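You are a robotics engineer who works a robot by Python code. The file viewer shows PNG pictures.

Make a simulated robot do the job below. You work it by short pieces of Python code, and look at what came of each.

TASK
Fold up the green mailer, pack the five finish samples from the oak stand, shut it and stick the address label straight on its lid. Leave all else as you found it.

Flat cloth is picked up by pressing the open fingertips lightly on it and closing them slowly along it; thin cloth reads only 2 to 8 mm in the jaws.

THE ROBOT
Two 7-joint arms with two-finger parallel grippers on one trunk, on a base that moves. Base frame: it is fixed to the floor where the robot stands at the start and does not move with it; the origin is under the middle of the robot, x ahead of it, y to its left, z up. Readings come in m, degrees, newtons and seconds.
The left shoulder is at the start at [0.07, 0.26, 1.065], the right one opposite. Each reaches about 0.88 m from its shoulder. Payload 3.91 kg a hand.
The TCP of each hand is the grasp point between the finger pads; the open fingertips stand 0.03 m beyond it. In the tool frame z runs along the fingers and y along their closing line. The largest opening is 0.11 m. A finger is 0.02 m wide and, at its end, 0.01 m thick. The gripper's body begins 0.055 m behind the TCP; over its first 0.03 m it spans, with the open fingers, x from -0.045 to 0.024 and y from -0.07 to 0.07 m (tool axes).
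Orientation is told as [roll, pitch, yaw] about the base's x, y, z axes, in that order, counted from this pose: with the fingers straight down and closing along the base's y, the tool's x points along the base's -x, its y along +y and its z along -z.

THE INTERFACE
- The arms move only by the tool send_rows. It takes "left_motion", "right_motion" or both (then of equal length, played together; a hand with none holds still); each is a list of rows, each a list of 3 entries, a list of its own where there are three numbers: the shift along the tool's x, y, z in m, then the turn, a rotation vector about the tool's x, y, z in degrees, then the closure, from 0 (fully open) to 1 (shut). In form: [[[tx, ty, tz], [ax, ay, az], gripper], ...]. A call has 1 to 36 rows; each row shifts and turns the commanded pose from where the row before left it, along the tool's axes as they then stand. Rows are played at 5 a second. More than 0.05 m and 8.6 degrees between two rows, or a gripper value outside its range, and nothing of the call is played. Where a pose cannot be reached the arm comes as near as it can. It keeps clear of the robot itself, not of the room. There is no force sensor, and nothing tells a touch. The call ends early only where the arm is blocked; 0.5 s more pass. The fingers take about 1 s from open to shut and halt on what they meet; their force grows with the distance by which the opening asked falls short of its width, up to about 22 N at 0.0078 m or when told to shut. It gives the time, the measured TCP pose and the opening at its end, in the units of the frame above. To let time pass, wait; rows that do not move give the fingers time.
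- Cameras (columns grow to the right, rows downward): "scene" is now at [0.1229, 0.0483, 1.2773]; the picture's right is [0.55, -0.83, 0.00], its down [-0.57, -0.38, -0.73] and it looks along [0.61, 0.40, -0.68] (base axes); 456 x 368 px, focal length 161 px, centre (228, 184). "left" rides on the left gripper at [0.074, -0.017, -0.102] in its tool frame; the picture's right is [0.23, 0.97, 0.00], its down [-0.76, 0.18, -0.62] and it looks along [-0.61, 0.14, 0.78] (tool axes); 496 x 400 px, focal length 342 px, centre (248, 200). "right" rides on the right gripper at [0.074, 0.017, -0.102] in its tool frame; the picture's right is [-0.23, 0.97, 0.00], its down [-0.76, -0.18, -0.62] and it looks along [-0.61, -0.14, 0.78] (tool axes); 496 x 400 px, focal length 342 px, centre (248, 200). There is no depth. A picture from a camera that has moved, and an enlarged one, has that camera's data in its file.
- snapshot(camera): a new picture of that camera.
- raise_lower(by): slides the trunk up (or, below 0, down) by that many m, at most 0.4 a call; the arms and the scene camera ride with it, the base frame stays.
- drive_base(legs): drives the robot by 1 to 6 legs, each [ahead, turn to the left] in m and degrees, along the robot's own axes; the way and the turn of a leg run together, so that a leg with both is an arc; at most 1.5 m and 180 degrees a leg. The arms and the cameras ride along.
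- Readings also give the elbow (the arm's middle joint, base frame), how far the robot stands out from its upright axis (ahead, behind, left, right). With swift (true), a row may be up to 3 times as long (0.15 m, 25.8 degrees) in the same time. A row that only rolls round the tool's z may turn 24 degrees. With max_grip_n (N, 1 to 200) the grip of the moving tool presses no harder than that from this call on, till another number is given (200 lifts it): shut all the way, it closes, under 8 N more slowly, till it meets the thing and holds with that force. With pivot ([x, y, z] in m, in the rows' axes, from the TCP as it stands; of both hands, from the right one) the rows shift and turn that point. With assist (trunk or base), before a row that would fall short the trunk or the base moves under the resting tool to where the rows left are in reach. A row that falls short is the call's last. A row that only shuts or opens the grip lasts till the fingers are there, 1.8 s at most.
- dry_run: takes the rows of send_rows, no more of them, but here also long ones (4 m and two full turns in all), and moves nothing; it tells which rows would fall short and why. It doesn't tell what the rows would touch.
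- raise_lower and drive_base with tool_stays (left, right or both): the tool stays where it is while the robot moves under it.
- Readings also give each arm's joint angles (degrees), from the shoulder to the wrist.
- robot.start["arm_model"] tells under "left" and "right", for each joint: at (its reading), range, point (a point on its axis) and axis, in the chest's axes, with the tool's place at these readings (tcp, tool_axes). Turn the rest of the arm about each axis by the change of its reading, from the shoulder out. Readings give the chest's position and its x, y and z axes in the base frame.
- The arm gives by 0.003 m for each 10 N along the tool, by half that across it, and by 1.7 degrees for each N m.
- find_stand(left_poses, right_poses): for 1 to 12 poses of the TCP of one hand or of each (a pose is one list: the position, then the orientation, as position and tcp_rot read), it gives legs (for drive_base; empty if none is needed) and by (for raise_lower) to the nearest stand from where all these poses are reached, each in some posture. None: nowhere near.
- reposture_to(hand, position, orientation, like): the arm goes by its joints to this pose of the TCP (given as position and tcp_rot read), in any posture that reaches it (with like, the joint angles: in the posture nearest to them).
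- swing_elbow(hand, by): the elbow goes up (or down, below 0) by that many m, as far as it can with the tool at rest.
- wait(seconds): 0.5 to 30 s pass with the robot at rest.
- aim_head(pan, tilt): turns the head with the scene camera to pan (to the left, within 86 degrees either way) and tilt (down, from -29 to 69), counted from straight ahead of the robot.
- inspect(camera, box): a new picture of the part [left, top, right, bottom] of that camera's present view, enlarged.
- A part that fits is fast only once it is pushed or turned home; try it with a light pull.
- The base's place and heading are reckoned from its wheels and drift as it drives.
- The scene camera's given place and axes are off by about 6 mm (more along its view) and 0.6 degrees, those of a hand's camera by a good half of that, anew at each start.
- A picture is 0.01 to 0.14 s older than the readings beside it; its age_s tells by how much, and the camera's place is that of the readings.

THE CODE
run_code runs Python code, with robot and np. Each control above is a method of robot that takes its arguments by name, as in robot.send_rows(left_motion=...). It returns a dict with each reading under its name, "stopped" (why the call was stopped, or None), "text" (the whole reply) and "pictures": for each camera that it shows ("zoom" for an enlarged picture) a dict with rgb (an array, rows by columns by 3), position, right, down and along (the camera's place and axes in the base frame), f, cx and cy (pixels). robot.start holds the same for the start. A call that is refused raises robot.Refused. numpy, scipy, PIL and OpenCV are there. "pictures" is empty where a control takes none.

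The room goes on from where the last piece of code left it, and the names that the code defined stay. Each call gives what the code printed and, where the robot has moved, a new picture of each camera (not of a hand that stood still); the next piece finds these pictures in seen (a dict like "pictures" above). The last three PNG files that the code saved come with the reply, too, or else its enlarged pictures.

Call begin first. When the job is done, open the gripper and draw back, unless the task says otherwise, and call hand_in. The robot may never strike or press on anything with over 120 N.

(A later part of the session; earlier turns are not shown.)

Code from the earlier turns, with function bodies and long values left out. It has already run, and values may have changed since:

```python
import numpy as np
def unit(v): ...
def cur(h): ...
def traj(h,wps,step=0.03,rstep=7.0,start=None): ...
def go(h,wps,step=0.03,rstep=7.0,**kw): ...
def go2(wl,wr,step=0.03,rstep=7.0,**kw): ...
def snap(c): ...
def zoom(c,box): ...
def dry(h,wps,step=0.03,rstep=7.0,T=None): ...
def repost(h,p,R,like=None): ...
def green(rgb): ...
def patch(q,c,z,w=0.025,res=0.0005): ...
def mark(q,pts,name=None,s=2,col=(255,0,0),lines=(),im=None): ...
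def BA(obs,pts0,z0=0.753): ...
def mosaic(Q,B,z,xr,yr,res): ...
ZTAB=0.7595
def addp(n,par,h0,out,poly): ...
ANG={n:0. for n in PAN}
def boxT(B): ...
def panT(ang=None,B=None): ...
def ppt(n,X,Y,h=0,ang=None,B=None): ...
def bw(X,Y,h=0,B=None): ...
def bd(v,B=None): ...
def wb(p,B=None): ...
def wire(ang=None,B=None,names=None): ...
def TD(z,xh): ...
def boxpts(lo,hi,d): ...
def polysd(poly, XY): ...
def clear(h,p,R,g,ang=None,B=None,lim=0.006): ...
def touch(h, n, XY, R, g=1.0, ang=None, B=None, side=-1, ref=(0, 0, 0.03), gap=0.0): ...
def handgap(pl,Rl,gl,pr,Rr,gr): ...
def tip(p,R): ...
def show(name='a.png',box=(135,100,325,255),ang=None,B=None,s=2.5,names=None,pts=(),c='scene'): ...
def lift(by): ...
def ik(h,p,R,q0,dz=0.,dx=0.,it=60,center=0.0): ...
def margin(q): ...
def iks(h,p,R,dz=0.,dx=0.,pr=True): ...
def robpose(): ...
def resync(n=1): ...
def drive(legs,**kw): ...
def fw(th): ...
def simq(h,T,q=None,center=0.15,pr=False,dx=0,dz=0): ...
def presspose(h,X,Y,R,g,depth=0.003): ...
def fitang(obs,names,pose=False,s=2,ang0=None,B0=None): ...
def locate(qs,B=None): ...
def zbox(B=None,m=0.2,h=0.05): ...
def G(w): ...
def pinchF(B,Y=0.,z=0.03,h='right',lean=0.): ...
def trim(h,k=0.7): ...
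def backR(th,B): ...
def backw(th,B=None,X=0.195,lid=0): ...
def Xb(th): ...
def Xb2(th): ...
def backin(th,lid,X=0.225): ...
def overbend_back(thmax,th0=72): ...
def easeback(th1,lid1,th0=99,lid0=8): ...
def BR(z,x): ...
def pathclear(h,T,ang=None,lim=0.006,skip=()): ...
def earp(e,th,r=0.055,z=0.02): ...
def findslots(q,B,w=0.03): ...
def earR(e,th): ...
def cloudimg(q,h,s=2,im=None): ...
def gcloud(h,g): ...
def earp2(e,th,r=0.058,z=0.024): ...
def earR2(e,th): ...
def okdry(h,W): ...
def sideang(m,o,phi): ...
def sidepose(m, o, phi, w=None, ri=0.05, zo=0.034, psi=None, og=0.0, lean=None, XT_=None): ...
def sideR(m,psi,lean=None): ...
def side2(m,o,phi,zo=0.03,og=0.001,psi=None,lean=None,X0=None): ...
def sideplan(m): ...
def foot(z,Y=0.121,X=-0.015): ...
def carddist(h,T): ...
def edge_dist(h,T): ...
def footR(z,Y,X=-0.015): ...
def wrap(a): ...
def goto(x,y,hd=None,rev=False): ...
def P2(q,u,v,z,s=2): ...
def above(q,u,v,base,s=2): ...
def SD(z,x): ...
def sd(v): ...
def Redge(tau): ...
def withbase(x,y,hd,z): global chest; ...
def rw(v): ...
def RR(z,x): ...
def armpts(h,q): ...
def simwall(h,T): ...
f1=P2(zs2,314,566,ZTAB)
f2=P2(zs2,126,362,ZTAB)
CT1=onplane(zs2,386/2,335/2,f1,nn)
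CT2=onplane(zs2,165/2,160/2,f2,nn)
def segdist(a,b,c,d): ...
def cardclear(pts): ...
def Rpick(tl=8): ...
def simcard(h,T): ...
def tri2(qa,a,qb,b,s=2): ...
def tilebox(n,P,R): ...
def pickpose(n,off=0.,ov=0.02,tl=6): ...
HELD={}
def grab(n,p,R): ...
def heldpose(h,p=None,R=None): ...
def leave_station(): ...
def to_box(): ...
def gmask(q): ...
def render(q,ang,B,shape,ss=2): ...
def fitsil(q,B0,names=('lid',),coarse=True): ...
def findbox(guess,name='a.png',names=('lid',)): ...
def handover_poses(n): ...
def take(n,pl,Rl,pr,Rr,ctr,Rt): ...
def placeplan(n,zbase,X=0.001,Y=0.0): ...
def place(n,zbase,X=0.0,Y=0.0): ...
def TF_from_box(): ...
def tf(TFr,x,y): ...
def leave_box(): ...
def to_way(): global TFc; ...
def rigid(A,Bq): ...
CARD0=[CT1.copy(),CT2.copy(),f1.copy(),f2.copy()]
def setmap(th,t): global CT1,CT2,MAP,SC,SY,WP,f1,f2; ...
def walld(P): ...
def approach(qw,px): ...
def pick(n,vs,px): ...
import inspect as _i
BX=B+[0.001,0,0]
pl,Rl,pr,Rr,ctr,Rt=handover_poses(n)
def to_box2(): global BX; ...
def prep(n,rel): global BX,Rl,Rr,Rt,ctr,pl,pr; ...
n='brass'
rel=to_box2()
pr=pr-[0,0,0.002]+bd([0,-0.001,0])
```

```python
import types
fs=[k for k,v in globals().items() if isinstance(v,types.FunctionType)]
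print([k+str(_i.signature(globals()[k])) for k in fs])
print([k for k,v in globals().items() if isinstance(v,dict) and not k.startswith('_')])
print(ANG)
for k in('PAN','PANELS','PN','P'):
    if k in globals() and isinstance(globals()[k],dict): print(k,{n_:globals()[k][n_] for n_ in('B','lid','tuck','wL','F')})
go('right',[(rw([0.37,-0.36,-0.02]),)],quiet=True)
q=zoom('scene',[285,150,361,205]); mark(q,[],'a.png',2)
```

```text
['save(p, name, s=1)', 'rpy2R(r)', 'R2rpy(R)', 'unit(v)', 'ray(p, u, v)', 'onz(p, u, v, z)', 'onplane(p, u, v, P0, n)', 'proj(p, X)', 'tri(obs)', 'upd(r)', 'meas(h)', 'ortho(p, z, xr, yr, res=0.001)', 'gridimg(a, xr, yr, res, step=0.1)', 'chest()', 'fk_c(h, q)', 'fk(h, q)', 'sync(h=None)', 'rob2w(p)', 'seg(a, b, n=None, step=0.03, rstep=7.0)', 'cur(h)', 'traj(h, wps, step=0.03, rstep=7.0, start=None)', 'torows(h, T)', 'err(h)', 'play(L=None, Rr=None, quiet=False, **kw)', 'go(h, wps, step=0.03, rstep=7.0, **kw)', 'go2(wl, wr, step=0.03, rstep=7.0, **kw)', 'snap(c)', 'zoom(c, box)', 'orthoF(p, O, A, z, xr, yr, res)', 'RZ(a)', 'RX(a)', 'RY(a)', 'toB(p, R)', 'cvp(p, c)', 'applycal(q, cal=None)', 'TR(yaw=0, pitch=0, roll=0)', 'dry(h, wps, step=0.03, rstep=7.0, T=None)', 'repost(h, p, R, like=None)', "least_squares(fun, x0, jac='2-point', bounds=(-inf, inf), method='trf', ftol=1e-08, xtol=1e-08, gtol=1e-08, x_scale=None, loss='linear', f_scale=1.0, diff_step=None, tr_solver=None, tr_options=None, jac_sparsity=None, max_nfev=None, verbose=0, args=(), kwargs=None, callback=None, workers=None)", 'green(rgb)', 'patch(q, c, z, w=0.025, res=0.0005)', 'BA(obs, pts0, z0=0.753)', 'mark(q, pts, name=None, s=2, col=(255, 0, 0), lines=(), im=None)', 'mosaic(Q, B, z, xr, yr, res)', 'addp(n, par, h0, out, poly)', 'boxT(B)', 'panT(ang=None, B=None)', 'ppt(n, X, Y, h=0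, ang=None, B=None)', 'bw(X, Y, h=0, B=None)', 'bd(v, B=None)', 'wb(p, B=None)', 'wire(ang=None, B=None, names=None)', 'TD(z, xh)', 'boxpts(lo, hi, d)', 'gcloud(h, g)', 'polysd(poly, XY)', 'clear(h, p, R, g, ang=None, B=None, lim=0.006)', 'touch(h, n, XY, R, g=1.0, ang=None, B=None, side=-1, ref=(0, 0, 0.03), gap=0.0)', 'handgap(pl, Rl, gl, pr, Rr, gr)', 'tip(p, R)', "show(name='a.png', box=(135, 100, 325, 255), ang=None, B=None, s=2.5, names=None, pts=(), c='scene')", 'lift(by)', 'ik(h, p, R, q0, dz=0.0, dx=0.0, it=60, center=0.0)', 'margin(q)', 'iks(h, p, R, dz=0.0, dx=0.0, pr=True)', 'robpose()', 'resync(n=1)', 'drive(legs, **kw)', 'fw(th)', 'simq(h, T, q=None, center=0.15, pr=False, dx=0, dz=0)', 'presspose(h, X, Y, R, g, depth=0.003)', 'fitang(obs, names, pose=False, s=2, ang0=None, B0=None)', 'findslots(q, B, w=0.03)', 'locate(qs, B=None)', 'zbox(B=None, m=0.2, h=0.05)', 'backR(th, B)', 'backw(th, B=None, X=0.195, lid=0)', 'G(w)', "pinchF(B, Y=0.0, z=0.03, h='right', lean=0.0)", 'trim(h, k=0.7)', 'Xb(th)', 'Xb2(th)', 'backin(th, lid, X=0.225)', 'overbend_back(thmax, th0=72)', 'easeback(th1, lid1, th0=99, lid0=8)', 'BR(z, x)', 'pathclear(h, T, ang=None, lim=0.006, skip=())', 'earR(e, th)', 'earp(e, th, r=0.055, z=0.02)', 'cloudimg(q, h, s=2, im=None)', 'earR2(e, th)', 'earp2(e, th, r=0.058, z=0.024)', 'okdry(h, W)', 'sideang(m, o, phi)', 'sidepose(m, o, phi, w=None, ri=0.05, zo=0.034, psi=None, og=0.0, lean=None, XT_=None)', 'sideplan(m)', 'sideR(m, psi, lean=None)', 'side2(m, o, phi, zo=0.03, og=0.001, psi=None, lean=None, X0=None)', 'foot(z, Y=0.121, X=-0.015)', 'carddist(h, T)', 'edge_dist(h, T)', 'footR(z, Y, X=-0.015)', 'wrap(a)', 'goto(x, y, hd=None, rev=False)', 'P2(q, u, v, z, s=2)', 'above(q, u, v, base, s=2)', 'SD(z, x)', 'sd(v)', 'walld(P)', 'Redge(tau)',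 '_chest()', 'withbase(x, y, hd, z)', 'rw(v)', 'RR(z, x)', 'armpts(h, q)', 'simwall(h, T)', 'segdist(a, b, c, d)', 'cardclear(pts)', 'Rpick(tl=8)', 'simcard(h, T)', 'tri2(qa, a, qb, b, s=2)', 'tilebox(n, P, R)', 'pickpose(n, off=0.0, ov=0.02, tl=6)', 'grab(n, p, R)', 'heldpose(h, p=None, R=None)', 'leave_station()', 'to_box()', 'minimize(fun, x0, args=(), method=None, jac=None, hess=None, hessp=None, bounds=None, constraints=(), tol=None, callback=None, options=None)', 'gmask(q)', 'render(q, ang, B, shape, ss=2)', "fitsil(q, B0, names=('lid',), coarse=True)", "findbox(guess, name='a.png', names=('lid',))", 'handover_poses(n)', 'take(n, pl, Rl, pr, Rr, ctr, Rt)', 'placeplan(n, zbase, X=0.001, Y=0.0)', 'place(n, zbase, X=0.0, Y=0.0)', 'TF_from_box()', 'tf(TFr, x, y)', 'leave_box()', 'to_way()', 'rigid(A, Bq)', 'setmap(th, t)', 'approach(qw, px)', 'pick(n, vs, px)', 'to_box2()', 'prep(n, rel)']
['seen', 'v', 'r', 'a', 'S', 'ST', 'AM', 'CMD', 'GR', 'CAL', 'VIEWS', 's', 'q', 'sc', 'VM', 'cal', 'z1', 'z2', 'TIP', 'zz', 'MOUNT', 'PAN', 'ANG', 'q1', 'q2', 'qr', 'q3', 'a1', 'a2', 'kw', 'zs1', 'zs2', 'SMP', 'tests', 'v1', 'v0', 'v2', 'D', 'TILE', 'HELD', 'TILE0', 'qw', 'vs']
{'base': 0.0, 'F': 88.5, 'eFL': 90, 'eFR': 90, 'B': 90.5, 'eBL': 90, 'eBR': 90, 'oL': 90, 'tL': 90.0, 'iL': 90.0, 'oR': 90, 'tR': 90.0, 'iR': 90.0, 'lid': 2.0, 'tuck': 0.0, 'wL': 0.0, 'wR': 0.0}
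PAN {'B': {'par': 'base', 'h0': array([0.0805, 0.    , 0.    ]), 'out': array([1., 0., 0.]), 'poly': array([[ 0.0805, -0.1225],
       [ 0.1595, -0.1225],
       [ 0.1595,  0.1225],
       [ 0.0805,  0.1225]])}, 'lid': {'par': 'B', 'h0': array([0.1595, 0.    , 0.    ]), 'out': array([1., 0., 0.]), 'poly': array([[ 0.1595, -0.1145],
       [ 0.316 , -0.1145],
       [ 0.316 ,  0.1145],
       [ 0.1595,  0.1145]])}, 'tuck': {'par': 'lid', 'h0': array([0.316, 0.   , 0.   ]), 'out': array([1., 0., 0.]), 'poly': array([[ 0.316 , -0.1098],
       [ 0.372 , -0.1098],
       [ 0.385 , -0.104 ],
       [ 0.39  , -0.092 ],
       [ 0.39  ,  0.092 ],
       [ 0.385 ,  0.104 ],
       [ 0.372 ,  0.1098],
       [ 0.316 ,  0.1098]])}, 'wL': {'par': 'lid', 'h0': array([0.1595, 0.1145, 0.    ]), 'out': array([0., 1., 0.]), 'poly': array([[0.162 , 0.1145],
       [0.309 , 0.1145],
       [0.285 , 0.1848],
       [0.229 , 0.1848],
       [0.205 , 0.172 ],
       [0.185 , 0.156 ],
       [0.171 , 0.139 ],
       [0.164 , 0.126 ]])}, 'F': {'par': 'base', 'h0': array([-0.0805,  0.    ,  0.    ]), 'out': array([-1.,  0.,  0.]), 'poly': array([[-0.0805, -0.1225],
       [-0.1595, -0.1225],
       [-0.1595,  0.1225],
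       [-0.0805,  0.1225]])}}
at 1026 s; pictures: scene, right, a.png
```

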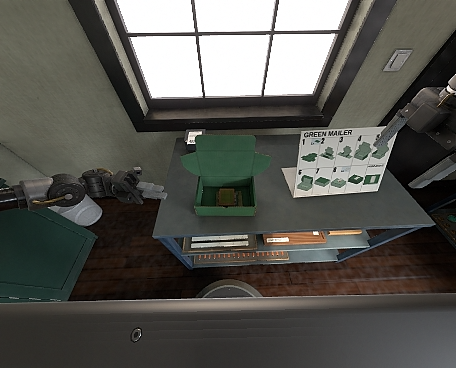

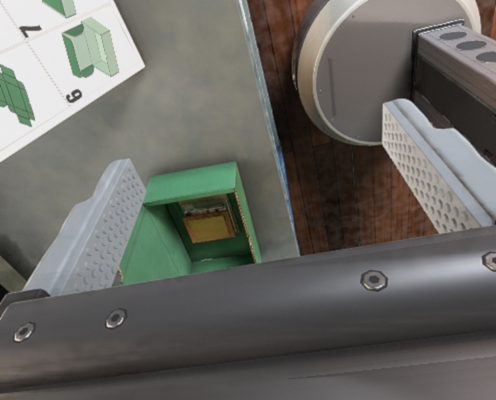

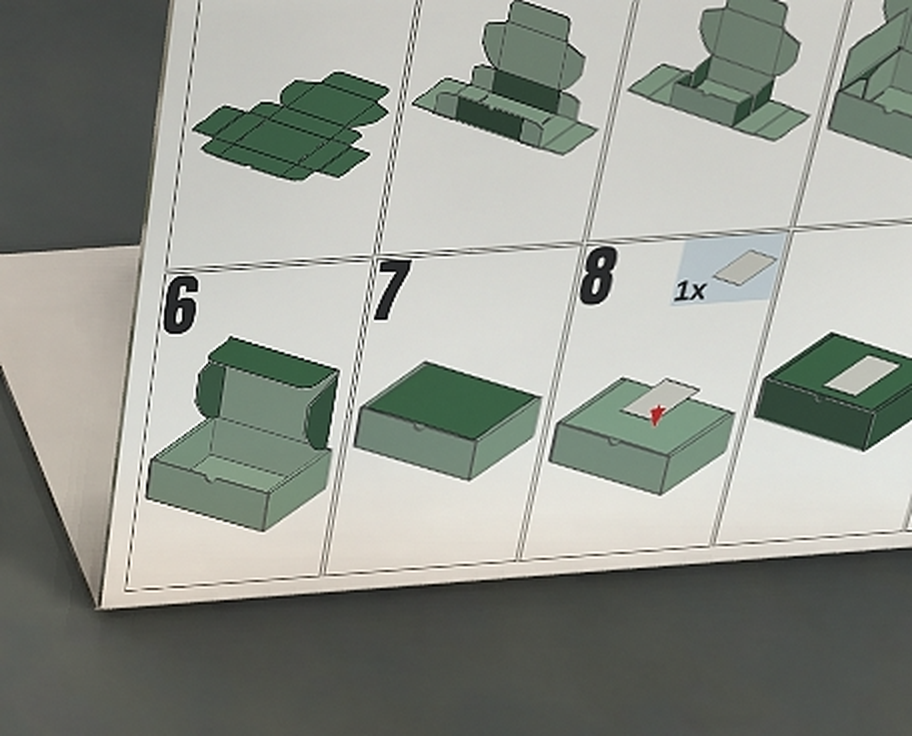

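```python
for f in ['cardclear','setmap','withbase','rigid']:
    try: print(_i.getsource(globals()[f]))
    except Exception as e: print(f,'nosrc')
a,B,q=findbox(BX); print(B-BX); BX=B+[0.001,0,0]; ANG['lid']=2.2
qc=zoom('scene',[270,115,400,215]); mark(qc,[],'b.png',2)
print(ppt('wL',0.25,0.15,0)-ppt('wL',0.25,0.15,0.01), bd([1,0,0]))
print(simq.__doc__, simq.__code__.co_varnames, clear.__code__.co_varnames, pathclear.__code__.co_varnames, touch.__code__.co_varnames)
print(clear('left',*cur('left')))
```

```text
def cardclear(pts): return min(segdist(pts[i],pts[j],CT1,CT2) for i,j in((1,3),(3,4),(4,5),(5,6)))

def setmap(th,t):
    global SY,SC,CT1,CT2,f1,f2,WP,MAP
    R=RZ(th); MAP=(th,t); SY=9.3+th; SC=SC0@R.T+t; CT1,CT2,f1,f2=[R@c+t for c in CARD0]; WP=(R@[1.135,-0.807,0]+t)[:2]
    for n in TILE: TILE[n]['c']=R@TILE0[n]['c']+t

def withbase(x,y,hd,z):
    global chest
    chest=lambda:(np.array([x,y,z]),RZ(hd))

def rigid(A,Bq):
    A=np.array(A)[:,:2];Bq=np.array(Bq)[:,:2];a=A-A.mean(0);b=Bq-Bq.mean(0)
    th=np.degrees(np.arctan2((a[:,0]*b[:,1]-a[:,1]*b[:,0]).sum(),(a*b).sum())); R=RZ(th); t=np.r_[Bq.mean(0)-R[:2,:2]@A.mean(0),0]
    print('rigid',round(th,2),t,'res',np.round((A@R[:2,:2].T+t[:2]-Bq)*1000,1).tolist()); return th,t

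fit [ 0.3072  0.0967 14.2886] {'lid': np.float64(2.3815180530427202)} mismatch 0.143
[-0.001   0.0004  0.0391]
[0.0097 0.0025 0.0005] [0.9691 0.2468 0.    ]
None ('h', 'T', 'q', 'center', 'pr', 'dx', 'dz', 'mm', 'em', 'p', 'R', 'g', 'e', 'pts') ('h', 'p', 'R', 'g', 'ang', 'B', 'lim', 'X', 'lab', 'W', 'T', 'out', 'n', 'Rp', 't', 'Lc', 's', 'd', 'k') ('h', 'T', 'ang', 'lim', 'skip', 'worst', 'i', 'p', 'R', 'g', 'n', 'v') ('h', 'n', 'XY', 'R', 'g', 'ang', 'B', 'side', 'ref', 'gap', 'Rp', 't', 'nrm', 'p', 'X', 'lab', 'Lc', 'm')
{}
at 1026 s; pictures: a.png, b.png
```

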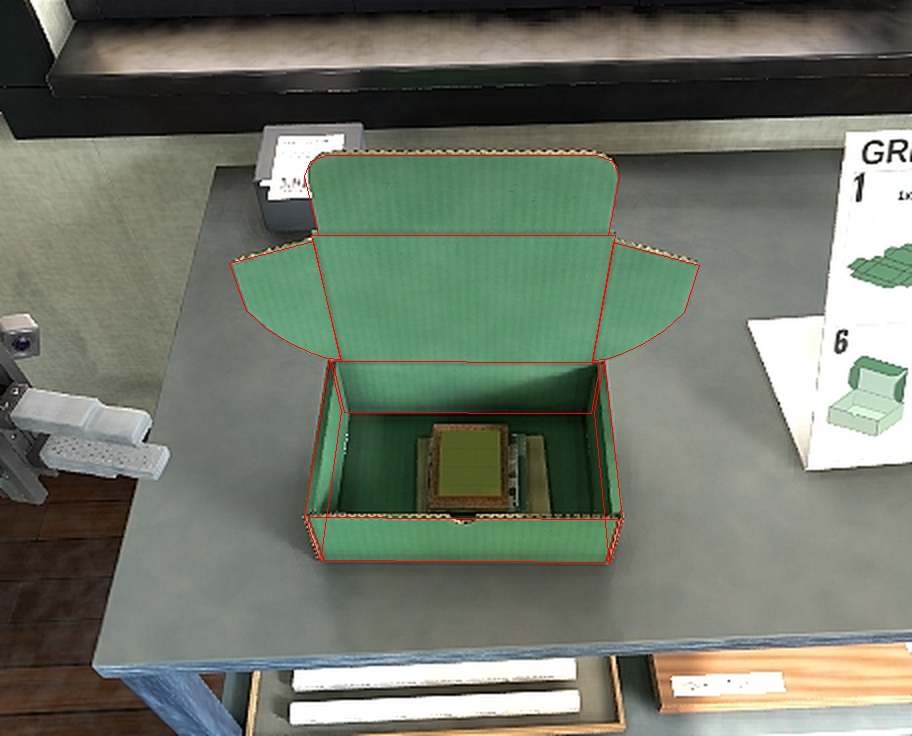

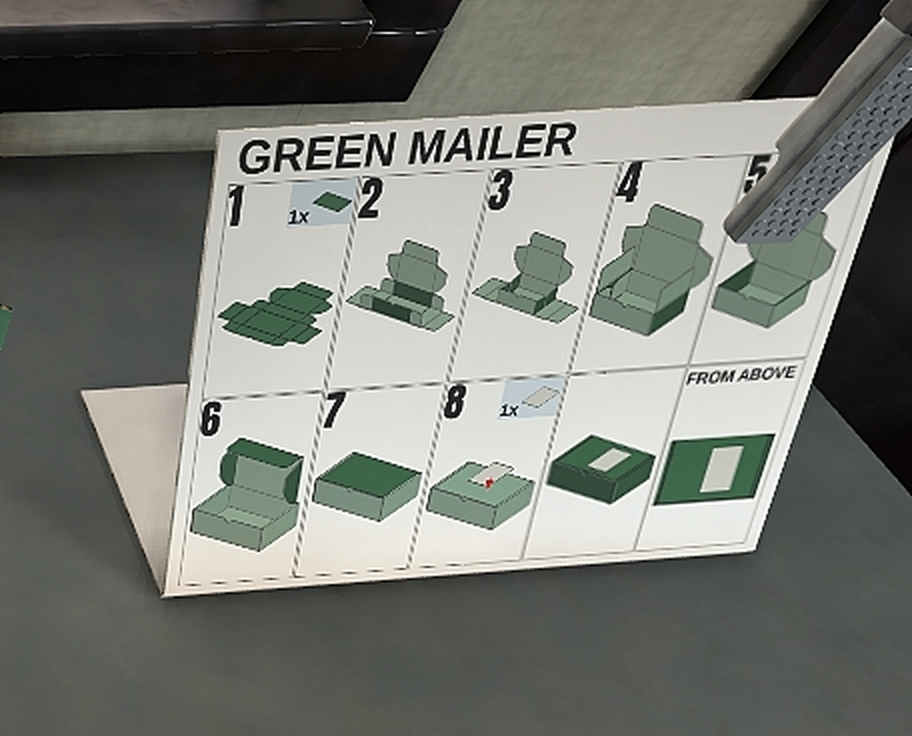

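```python
fl,fr=P2(qc,163,598,ZTAB),P2(qc,755,550,ZTAB); print(wb(fl),wb(fr),CARD0)
o=[2,3] if CARD0[2][1]>CARD0[3][1] else [3,2]
setmap(*rigid([CARD0[o[0]],CARD0[o[1]]],[fl,fr])); print([wb(c) for c in(CT1,CT2,f1,f2)], wb(np.r_[WP,0.9]))
def A_(**k): a=dict(ANG); a.update(k); return a
def pdir(n,dx,dy,ang,dh=0): return unit(ppt(n,0.25+dx,0.15+dy,dh,ang)-ppt(n,0.25,0.15,0,ang))
def wingfork(m,th,pitch=60,cam=1,back=0.0,lid=None,XY=(0.255,0.152)):
    n='wL' if m>0 else 'wR'; a=A_(**{n:th}); 
    if lid is not None: a['lid']=lid
    out=pdir(n,0,m,a); up=pdir(n,1,0,a); c,s=np.cos(np.radians(pitch)),np.sin(np.radians(pitch))
    z=-c*out-s*up; x=cam*(c*up-s*out); R=TD(z,x)
    return tip(ppt(n,XY[0],m*XY[1],0,a)-z*back,R),R
for pitch in(60,45):
  for cam in(1,-1):
    Ts={}
    for h,m in(('left',1),('right',-1)):
        W=[wingfork(m,0,pitch,cam,0.10)+(G(0.025),),wingfork(m,0,pitch,cam)]+[wingfork(m,t,pitch,cam)+(G(0.003),) for t in range(10,96,10)]
        T=traj(h,W); Ts[h]=T
        print(pitch,cam,h,simq(h,T),simcard(h,T) if m<0 else '')
    print('  gap',handgap(*Ts['left'][-1],*Ts['right'][-1]),[{k:v for k,v in clear('left',*wingfork(1,t,pitch,cam),G(0.003),A_(wL=t),lim=0.04).items()} for t in(0,50,92)])
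```

```text
[ 0.0143 -0.3193 -0.0015] [ 0.0564 -0.7409 -0.0015] [array([ 0.7693, -0.6967,  1.0278]), array([ 0.6949, -0.2769,  1.0194]), array([ 0.6259, -0.724 ,  0.7595]), array([ 0.5463, -0.3052,  0.7595])]
rigid 9.22 [-0.1877  0.0058  0.    ] res [[-0.5, 1.2], [0.5, -1.2]]
[array([ 0.2018, -0.7277,  0.2668]), array([ 0.1648, -0.303 ,  0.2584]), array([ 0.0565, -0.7422, -0.0015]), array([ 0.0142, -0.318 , -0.0015])] [ 0.5563 -0.8699  0.139 ]
60 1 left (11, np.float64(0.0), array([ 102.,   16., -111.,  114.,  -73.,  -29.,    5.])) 
60 1 right (4, np.float64(0.0), array([ 104.,   13., -113.,  114.,  -73.,  -28.,   12.])) (np.float64(0.132), np.float64(0.074), 4, array([ 102.,   13., -111.,  114.,  -75.,  -28.,   12.]))
  gap (107, 'body', 'body') [{'lid': (27.4, 'f-'), 'tuck': (32.7, 'cam'), 'wL': (0.1, 'f-')}, {'lid': (27.4, 'f-'), 'tuck': (32.5, 'cam'), 'wL': (0.1, 'f-')}, {'lid': (26.9, 'f+'), 'tuck': (30.7, 'cam'), 'wL': (0.1, 'f-')}]
60 -1 left (0, np.float64(0.0181), array([ 88.,  22., -90., 111., -84., -33., 172.])) 
60 -1 right (0, np.float64(0.0297), array([ 87.,  22., -89., 110., -84., -32., 172.])) (np.float64(0.132), np.float64(0.074), 0, array([ 87.,  22., -89., 110., -84., -32., 172.]))
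  gap (107, 'body', 'body') [{'lid': (27.4, 'f+'), 'wL': (0.1, 'f+')}, {'lid': (27.4, 'f+'), 'wL': (0.1, 'f+')}, {'lid': (26.9, 'f-'), 'wL': (0.1, 'f+')}]
45 1 left (5, np.float64(0.0), array([ 101.,   10., -119.,  121.,  -79.,  -49.,   24.])) 
45 1 right (4, np.float64(0.0), array([ 105.,    4., -124.,  121.,  -79.,  -46.,   34.])) (np.float64(0.106), np.float64(0.042), 0, array([ 102.,    6., -119.,  120.,  -84.,  -47.,   33.]))
  gap (107, 'body', 'body') [{'lid': (29.0, 'f-'), 'wL': (0.1, 'f-')}, {'lid': (29.0, 'f-'), 'wL': (0.1, 'f-')}, {'lid': (28.5, 'f+'), 'wL': (0.1, 'f-')}]
45 -1 left (0, np.float64(0.0283), array([ 79.,  25., -87., 119., -84., -56., 172.])) 
45 -1 right (0, np.float64(0.0399), array([ 78.,  25., -86., 118., -84., -57., 172.])) (np.float64(0.106), np.float64(0.042), 0, array([ 78.,  25., -86., 118., -84., -57., 172.]))
  gap (107, 'body', 'body') [{'lid': (29.0, 'f+'), 'wL': (0.1, 'f+')}, {'lid': (29.0, 'f+'), 'wL': (0.1, 'f+')}, {'lid': (28.5, 'f-'), 'wL': (0.1, 'f+')}]
at 1026 s; pictures: none, as the robot has not moved
```

```python
for h,m in(('left',1),('right',-1)):
    W=[wingfork(m,0,60,1,0.12)+(G(0.03),),wingfork(m,0,60,1,0.052)]
    if m>0: W=[(tip(bw(-0.06,0.26,0.28),wingfork(m,0)[1]),BR([0,-0.75,-0.6],[0.7,-0.4,0.5]))]+W
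    T=traj(h,W); print(h,simq(h,T),pathclear(h,T,lim=0.03),simcard(h,T)); assert okdry(h,W)
    go(h,W); print(trim(h)); go(h,[wingfork(m,0,60,1,0.05)],quiet=True)
mark(snap('left'),[],'a.png',2,lines=wire(names=['lid','wL','tuck','oL'])); mark(snap('right'),[],'b.png',2,lines=wire(names=['lid','wR','tuck','oR']))
```

```text
left (28, np.float64(0.0), array([ 103.,   35., -110.,   85.,  -52.,   29., -124.])) {'wL': (16.5, 'f-', 18)} (np.float64(0.581), np.float64(0.477), 22, array([ 109.,   33., -122.,   87.,  -41.,   32., -118.]))
left dry: every row is in reach
left err mm [-0.4 -0.7 -1.6] deg [ 0.   0.2 -0.1] w 0.0298 q [110.2, 32.8, -124.3, 86.9, -38.5, 32.5, -116.8]
[ 0.1 -0.3 -1.5]
right (4, np.float64(0.0), array([ 103.,   37., -107.,   89.,  -53.,   25., -119.])) {'wR': (16.5, 'f+', 28)} (np.float64(0.149), np.float64(0.075), 4, array([ 108.,   36., -117.,   91.,  -44.,   27., -115.]))
right dry: every row is in reach
right err mm [-0.  -1.2 -1.4] deg [-0.2  0.1  0.3] w 0.0303 q [110.9, 34.0, -124.3, 91.1, -37.5, 28.8, -112.3]
[-0.6 -0.9 -0.9]
at 1038 s; pictures: scene, right, left, a.png, b.png
```

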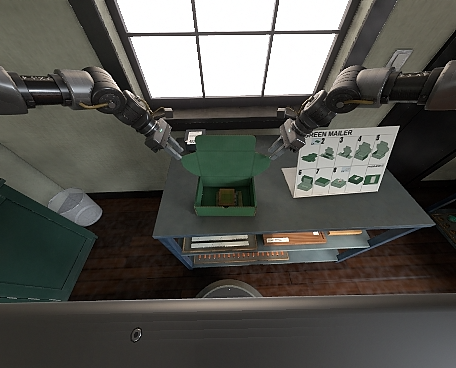

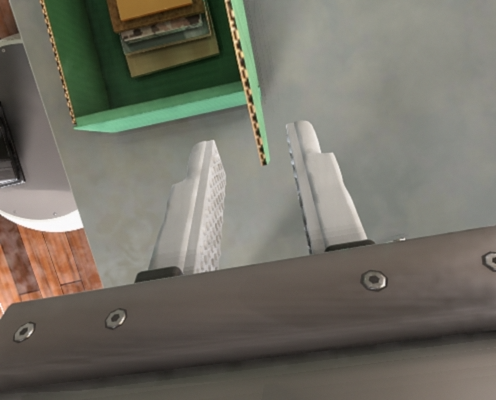

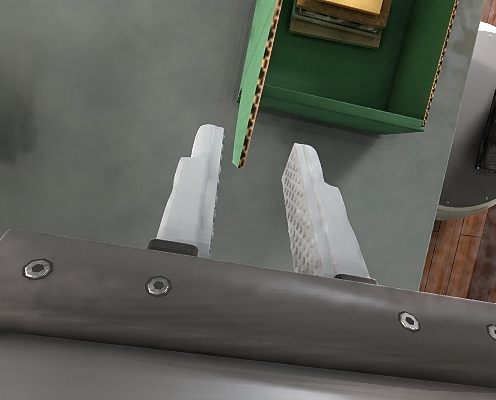

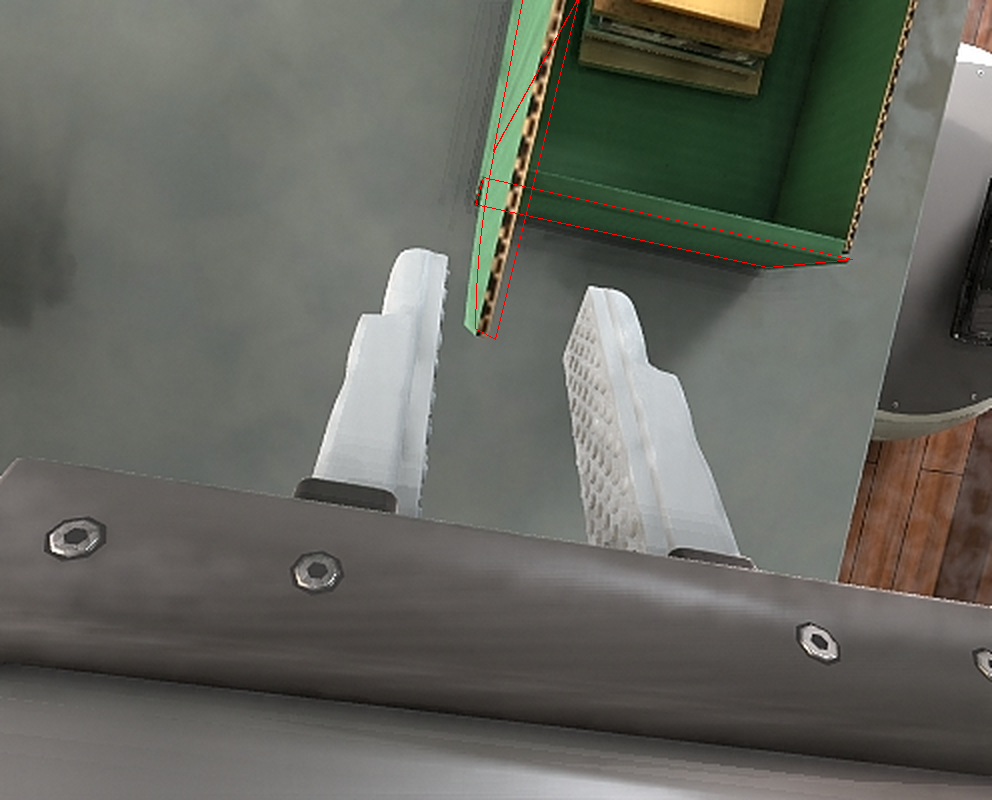

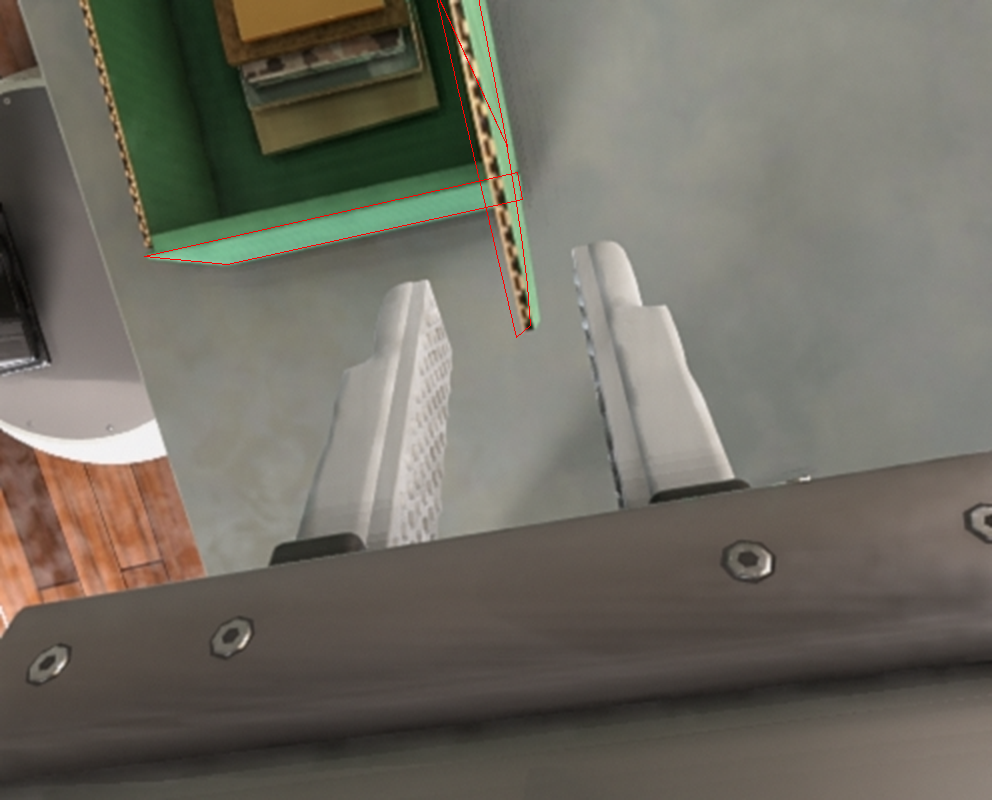

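```python
ANG['lid']=1.1
go2([wingfork(1,0,60,1,0.03)+(G(0.02),),wingfork(1,0)],[wingfork(-1,0,60,1,0.03)+(G(0.02),),wingfork(-1,0)],step=0.012)
go2([(None,None,G(0.008),3),(None,None,G(0.0035),3)],[(None,None,G(0.008),3),(None,None,G(0.0035),3)])
ths=list(range(5,46,5))
go2([wingfork(1,t) for t in ths],[wingfork(-1,t) for t in ths])
a=A_(wL=45,wR=45)
mark(snap('left'),[],'a.png',2,lines=wire(a,names=['lid','wL','tuck','oL']))
q=zoom('scene',[150,105,300,225]); mark(q,[],'b.png',2,lines=wire(a,names=['F','lid','wL','wR','tuck']))
```

```text
left err mm [-1.4  1.3 -0. ] deg [ 0.1 -0.2 -0.1] w 0.0198 q [104.6, 29.4, -123.8, 84.2, -36.2, 29.7, -116.4]
right err mm [-0.1  1.7 -0.4] deg [-0.2 -0.1  0.1] w 0.0203 q [105.0, 29.9, -123.8, 87.4, -35.2, 26.4, -112.0]
left err mm [-1.5  1.   0.3] deg [ 0.  -0.1  0. ] w 0.0033 q [104.6, 29.4, -123.8, 84.2, -36.2, 29.8, -116.4]
right err mm [-0.5  1.3  0.1] deg [-0.1  0.   0.1] w 0.0043 q [105.0, 30.0, -123.8, 87.5, -35.3, 26.5, -112.0]
left err mm [ 0.2 -0.5  2.4] deg [ 0.  -0.4  0.1] w 0.0037 q [102.8, 35.1, -115.2, 109.9, -42.0, -11.3, -65.4]
right err mm [ 0.9 -0.2  1.4] deg [ 0.1 -0.  -0.2] w 0.0038 q [104.2, 33.3, -117.3, 111.7, -41.9, -13.5, -59.5]
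at 1044 s; pictures: scene, right, left, a.png, b.png
```

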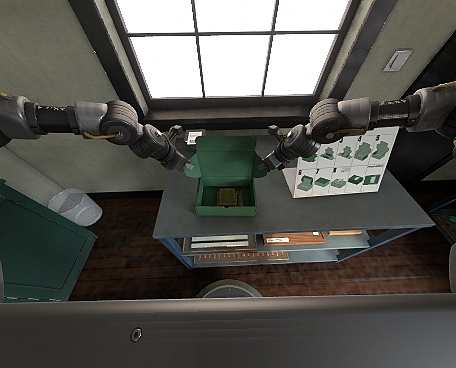

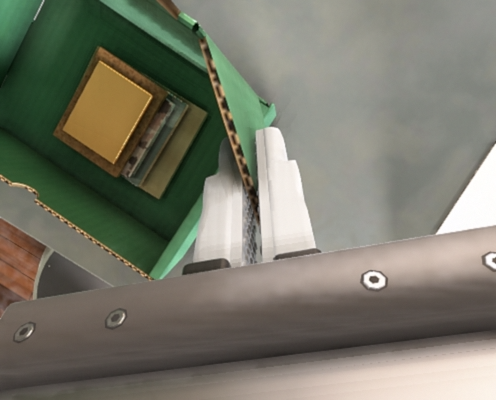

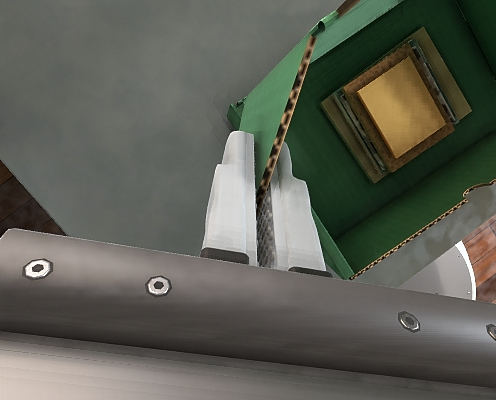

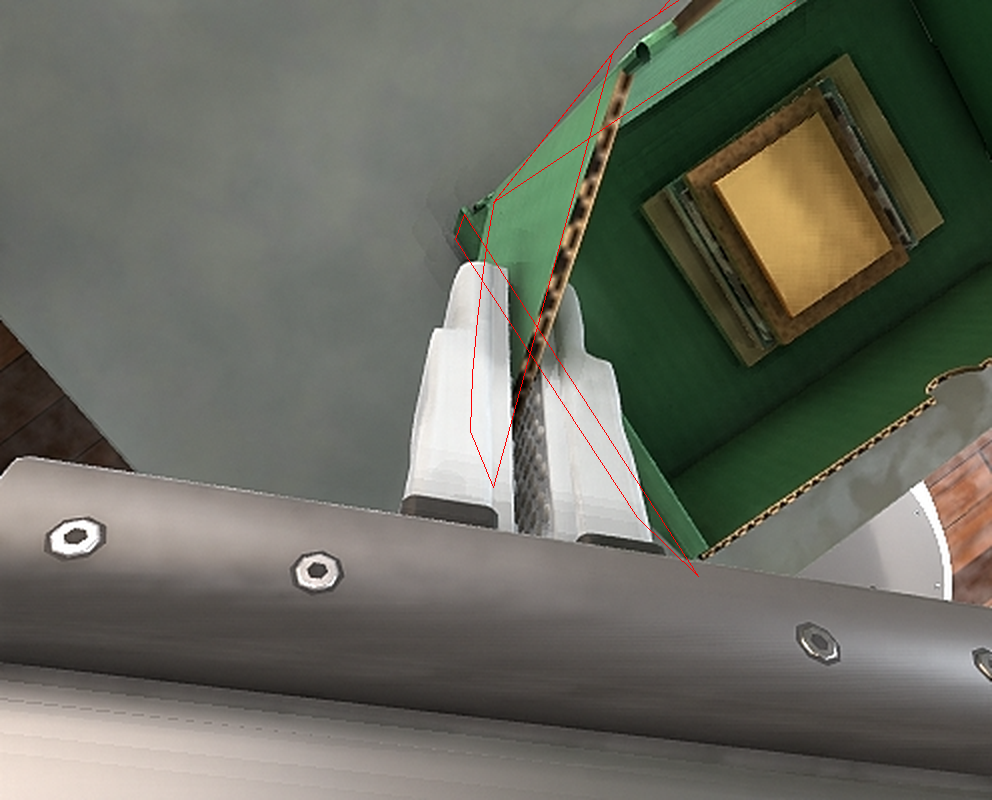

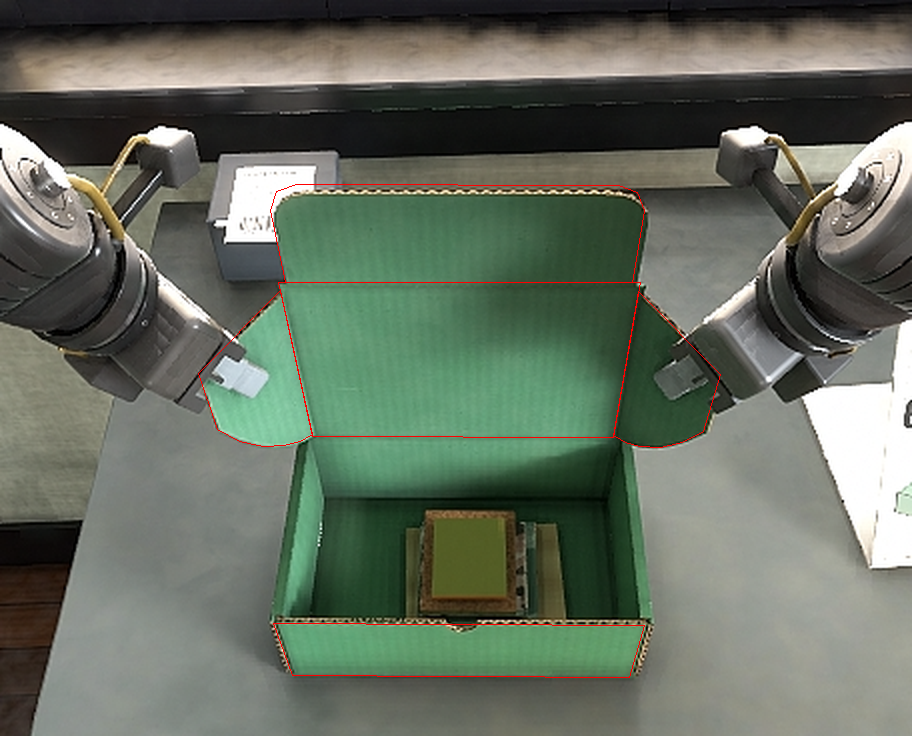

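```python
ths=list(range(50,96,5))
Wl=[wingfork(1,t) for t in ths]; Wr=[wingfork(-1,t) for t in ths]
assert okdry('left',Wl) and okdry('right',Wr); print(handgap(*Wl[-1],G(0.003),*Wr[-1],G(0.003)))
go2(Wl,Wr)
a=A_(wL=95,wR=95)
mark(snap('left'),[],'a.png',2,lines=wire(a,names=['lid','wL','tuck','oL']))
q=zoom('scene',[150,105,300,225]); mark(q,[],'b.png',2,lines=wire(a,names=['F','lid','wL','wR','tuck']))
```

```text
left dry: every row is in reach
right dry: every row is in reach
(86, 'body', 'body')
left err mm [ 0.5 -0.6  1.2] deg [ 0.  -0.1 -0.2] w 0.0034 q [106.0, 12.1, -116.4, 111.8, -69.2, -24.8, 12.0]
right err mm [ 0.4  0.4 -0.2] deg [ 0.3 -0.1 -0.4] w 0.0038 q [106.9, 8.9, -118.0, 111.6, -70.1, -23.6, 18.7]
at 1047 s; pictures: scene, right, left, a.png, b.png
```

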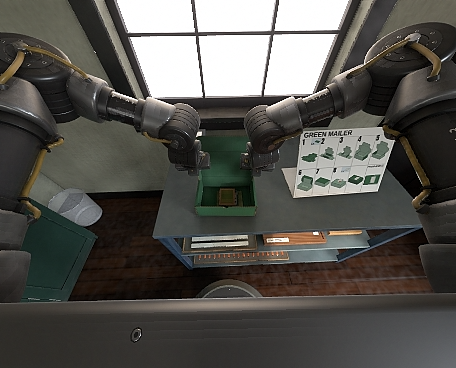

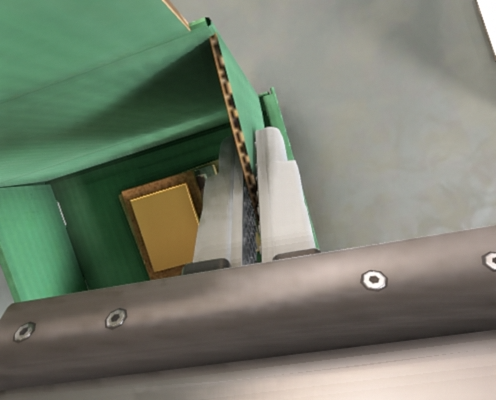

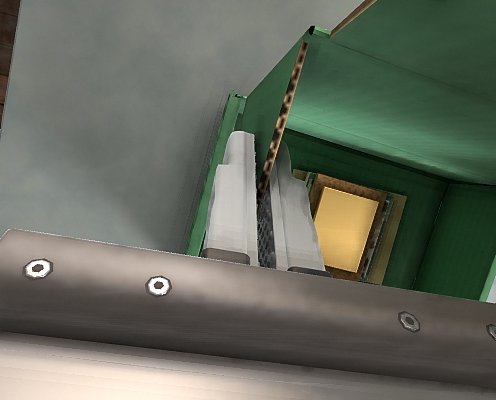

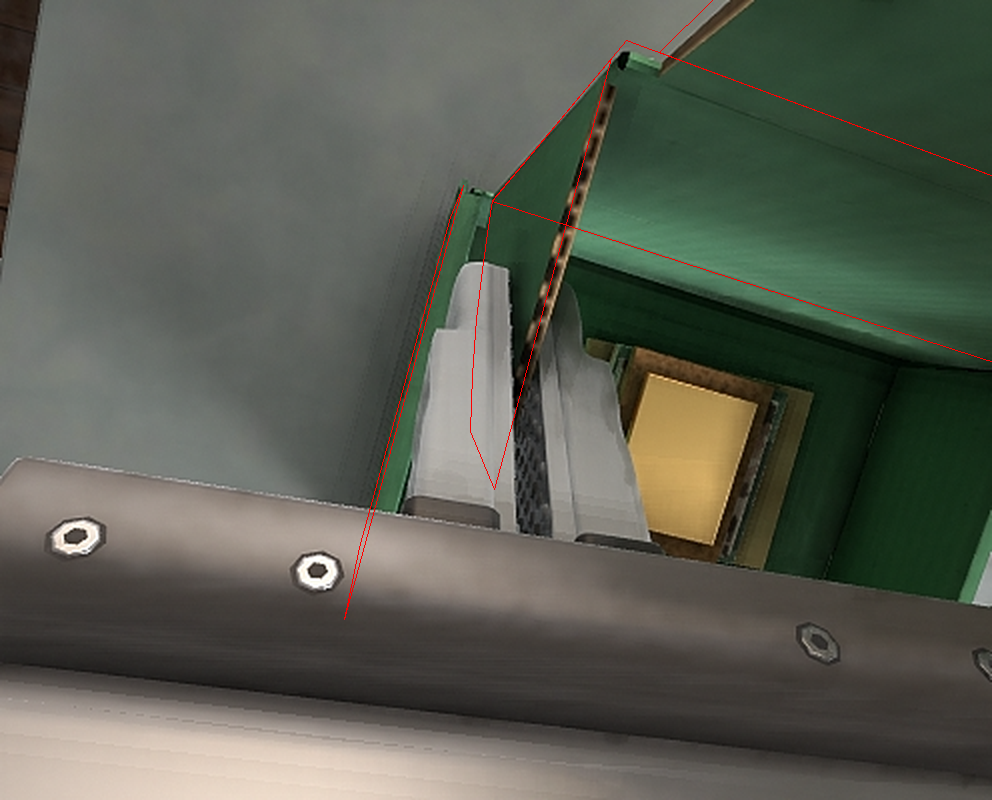

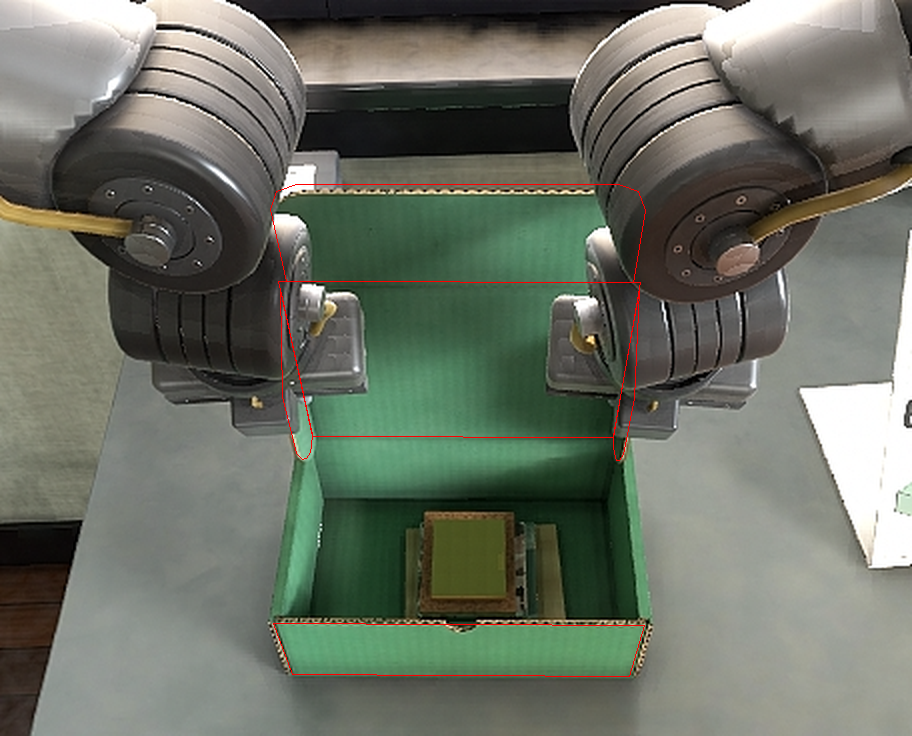

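```python
ths=[88,81,74,67]
go2([wingfork(1,t) for t in ths],[wingfork(-1,t) for t in ths],quiet=True)
go2([(None,None,G(0.028),4)],[(None,None,G(0.028),4)],quiet=True)
go2([wingfork(1,64,60,1,0.03),wingfork(1,60,60,1,0.06)],[wingfork(-1,64,60,1,0.03),wingfork(-1,60,60,1,0.06)],step=0.015)
a=A_(wL=60,wR=60)
vl=snap('left'); vr=snap('right')
mark(vl,[],'a.png',2,lines=wire(a,names=['lid','wL','tuck','oL'])); mark(vr,[],'c.png',2,lines=wire(a,names=['lid','wR','tuck','oR']))
q=zoom('scene',[150,105,300,225]); mark(q,[],'b.png',2,lines=wire(a,names=['F','lid','wL','wR','tuck']))
```

```text
left err mm [-0.8  0.1  0.9] deg [ 0.  -0.1  0.2] w 0.028 q [110.9, 34.1, -113.6, 122.1, -53.3, -17.6, -37.1]
right err mm [-1.   1.2 -0.2] deg [-0.1 -0.2  0.2] w 0.0279 q [112.6, 30.9, -115.4, 123.8, -53.9, -19.4, -30.1]
at 1052 s; pictures: scene, right, left, a.png, c.png, b.png
```

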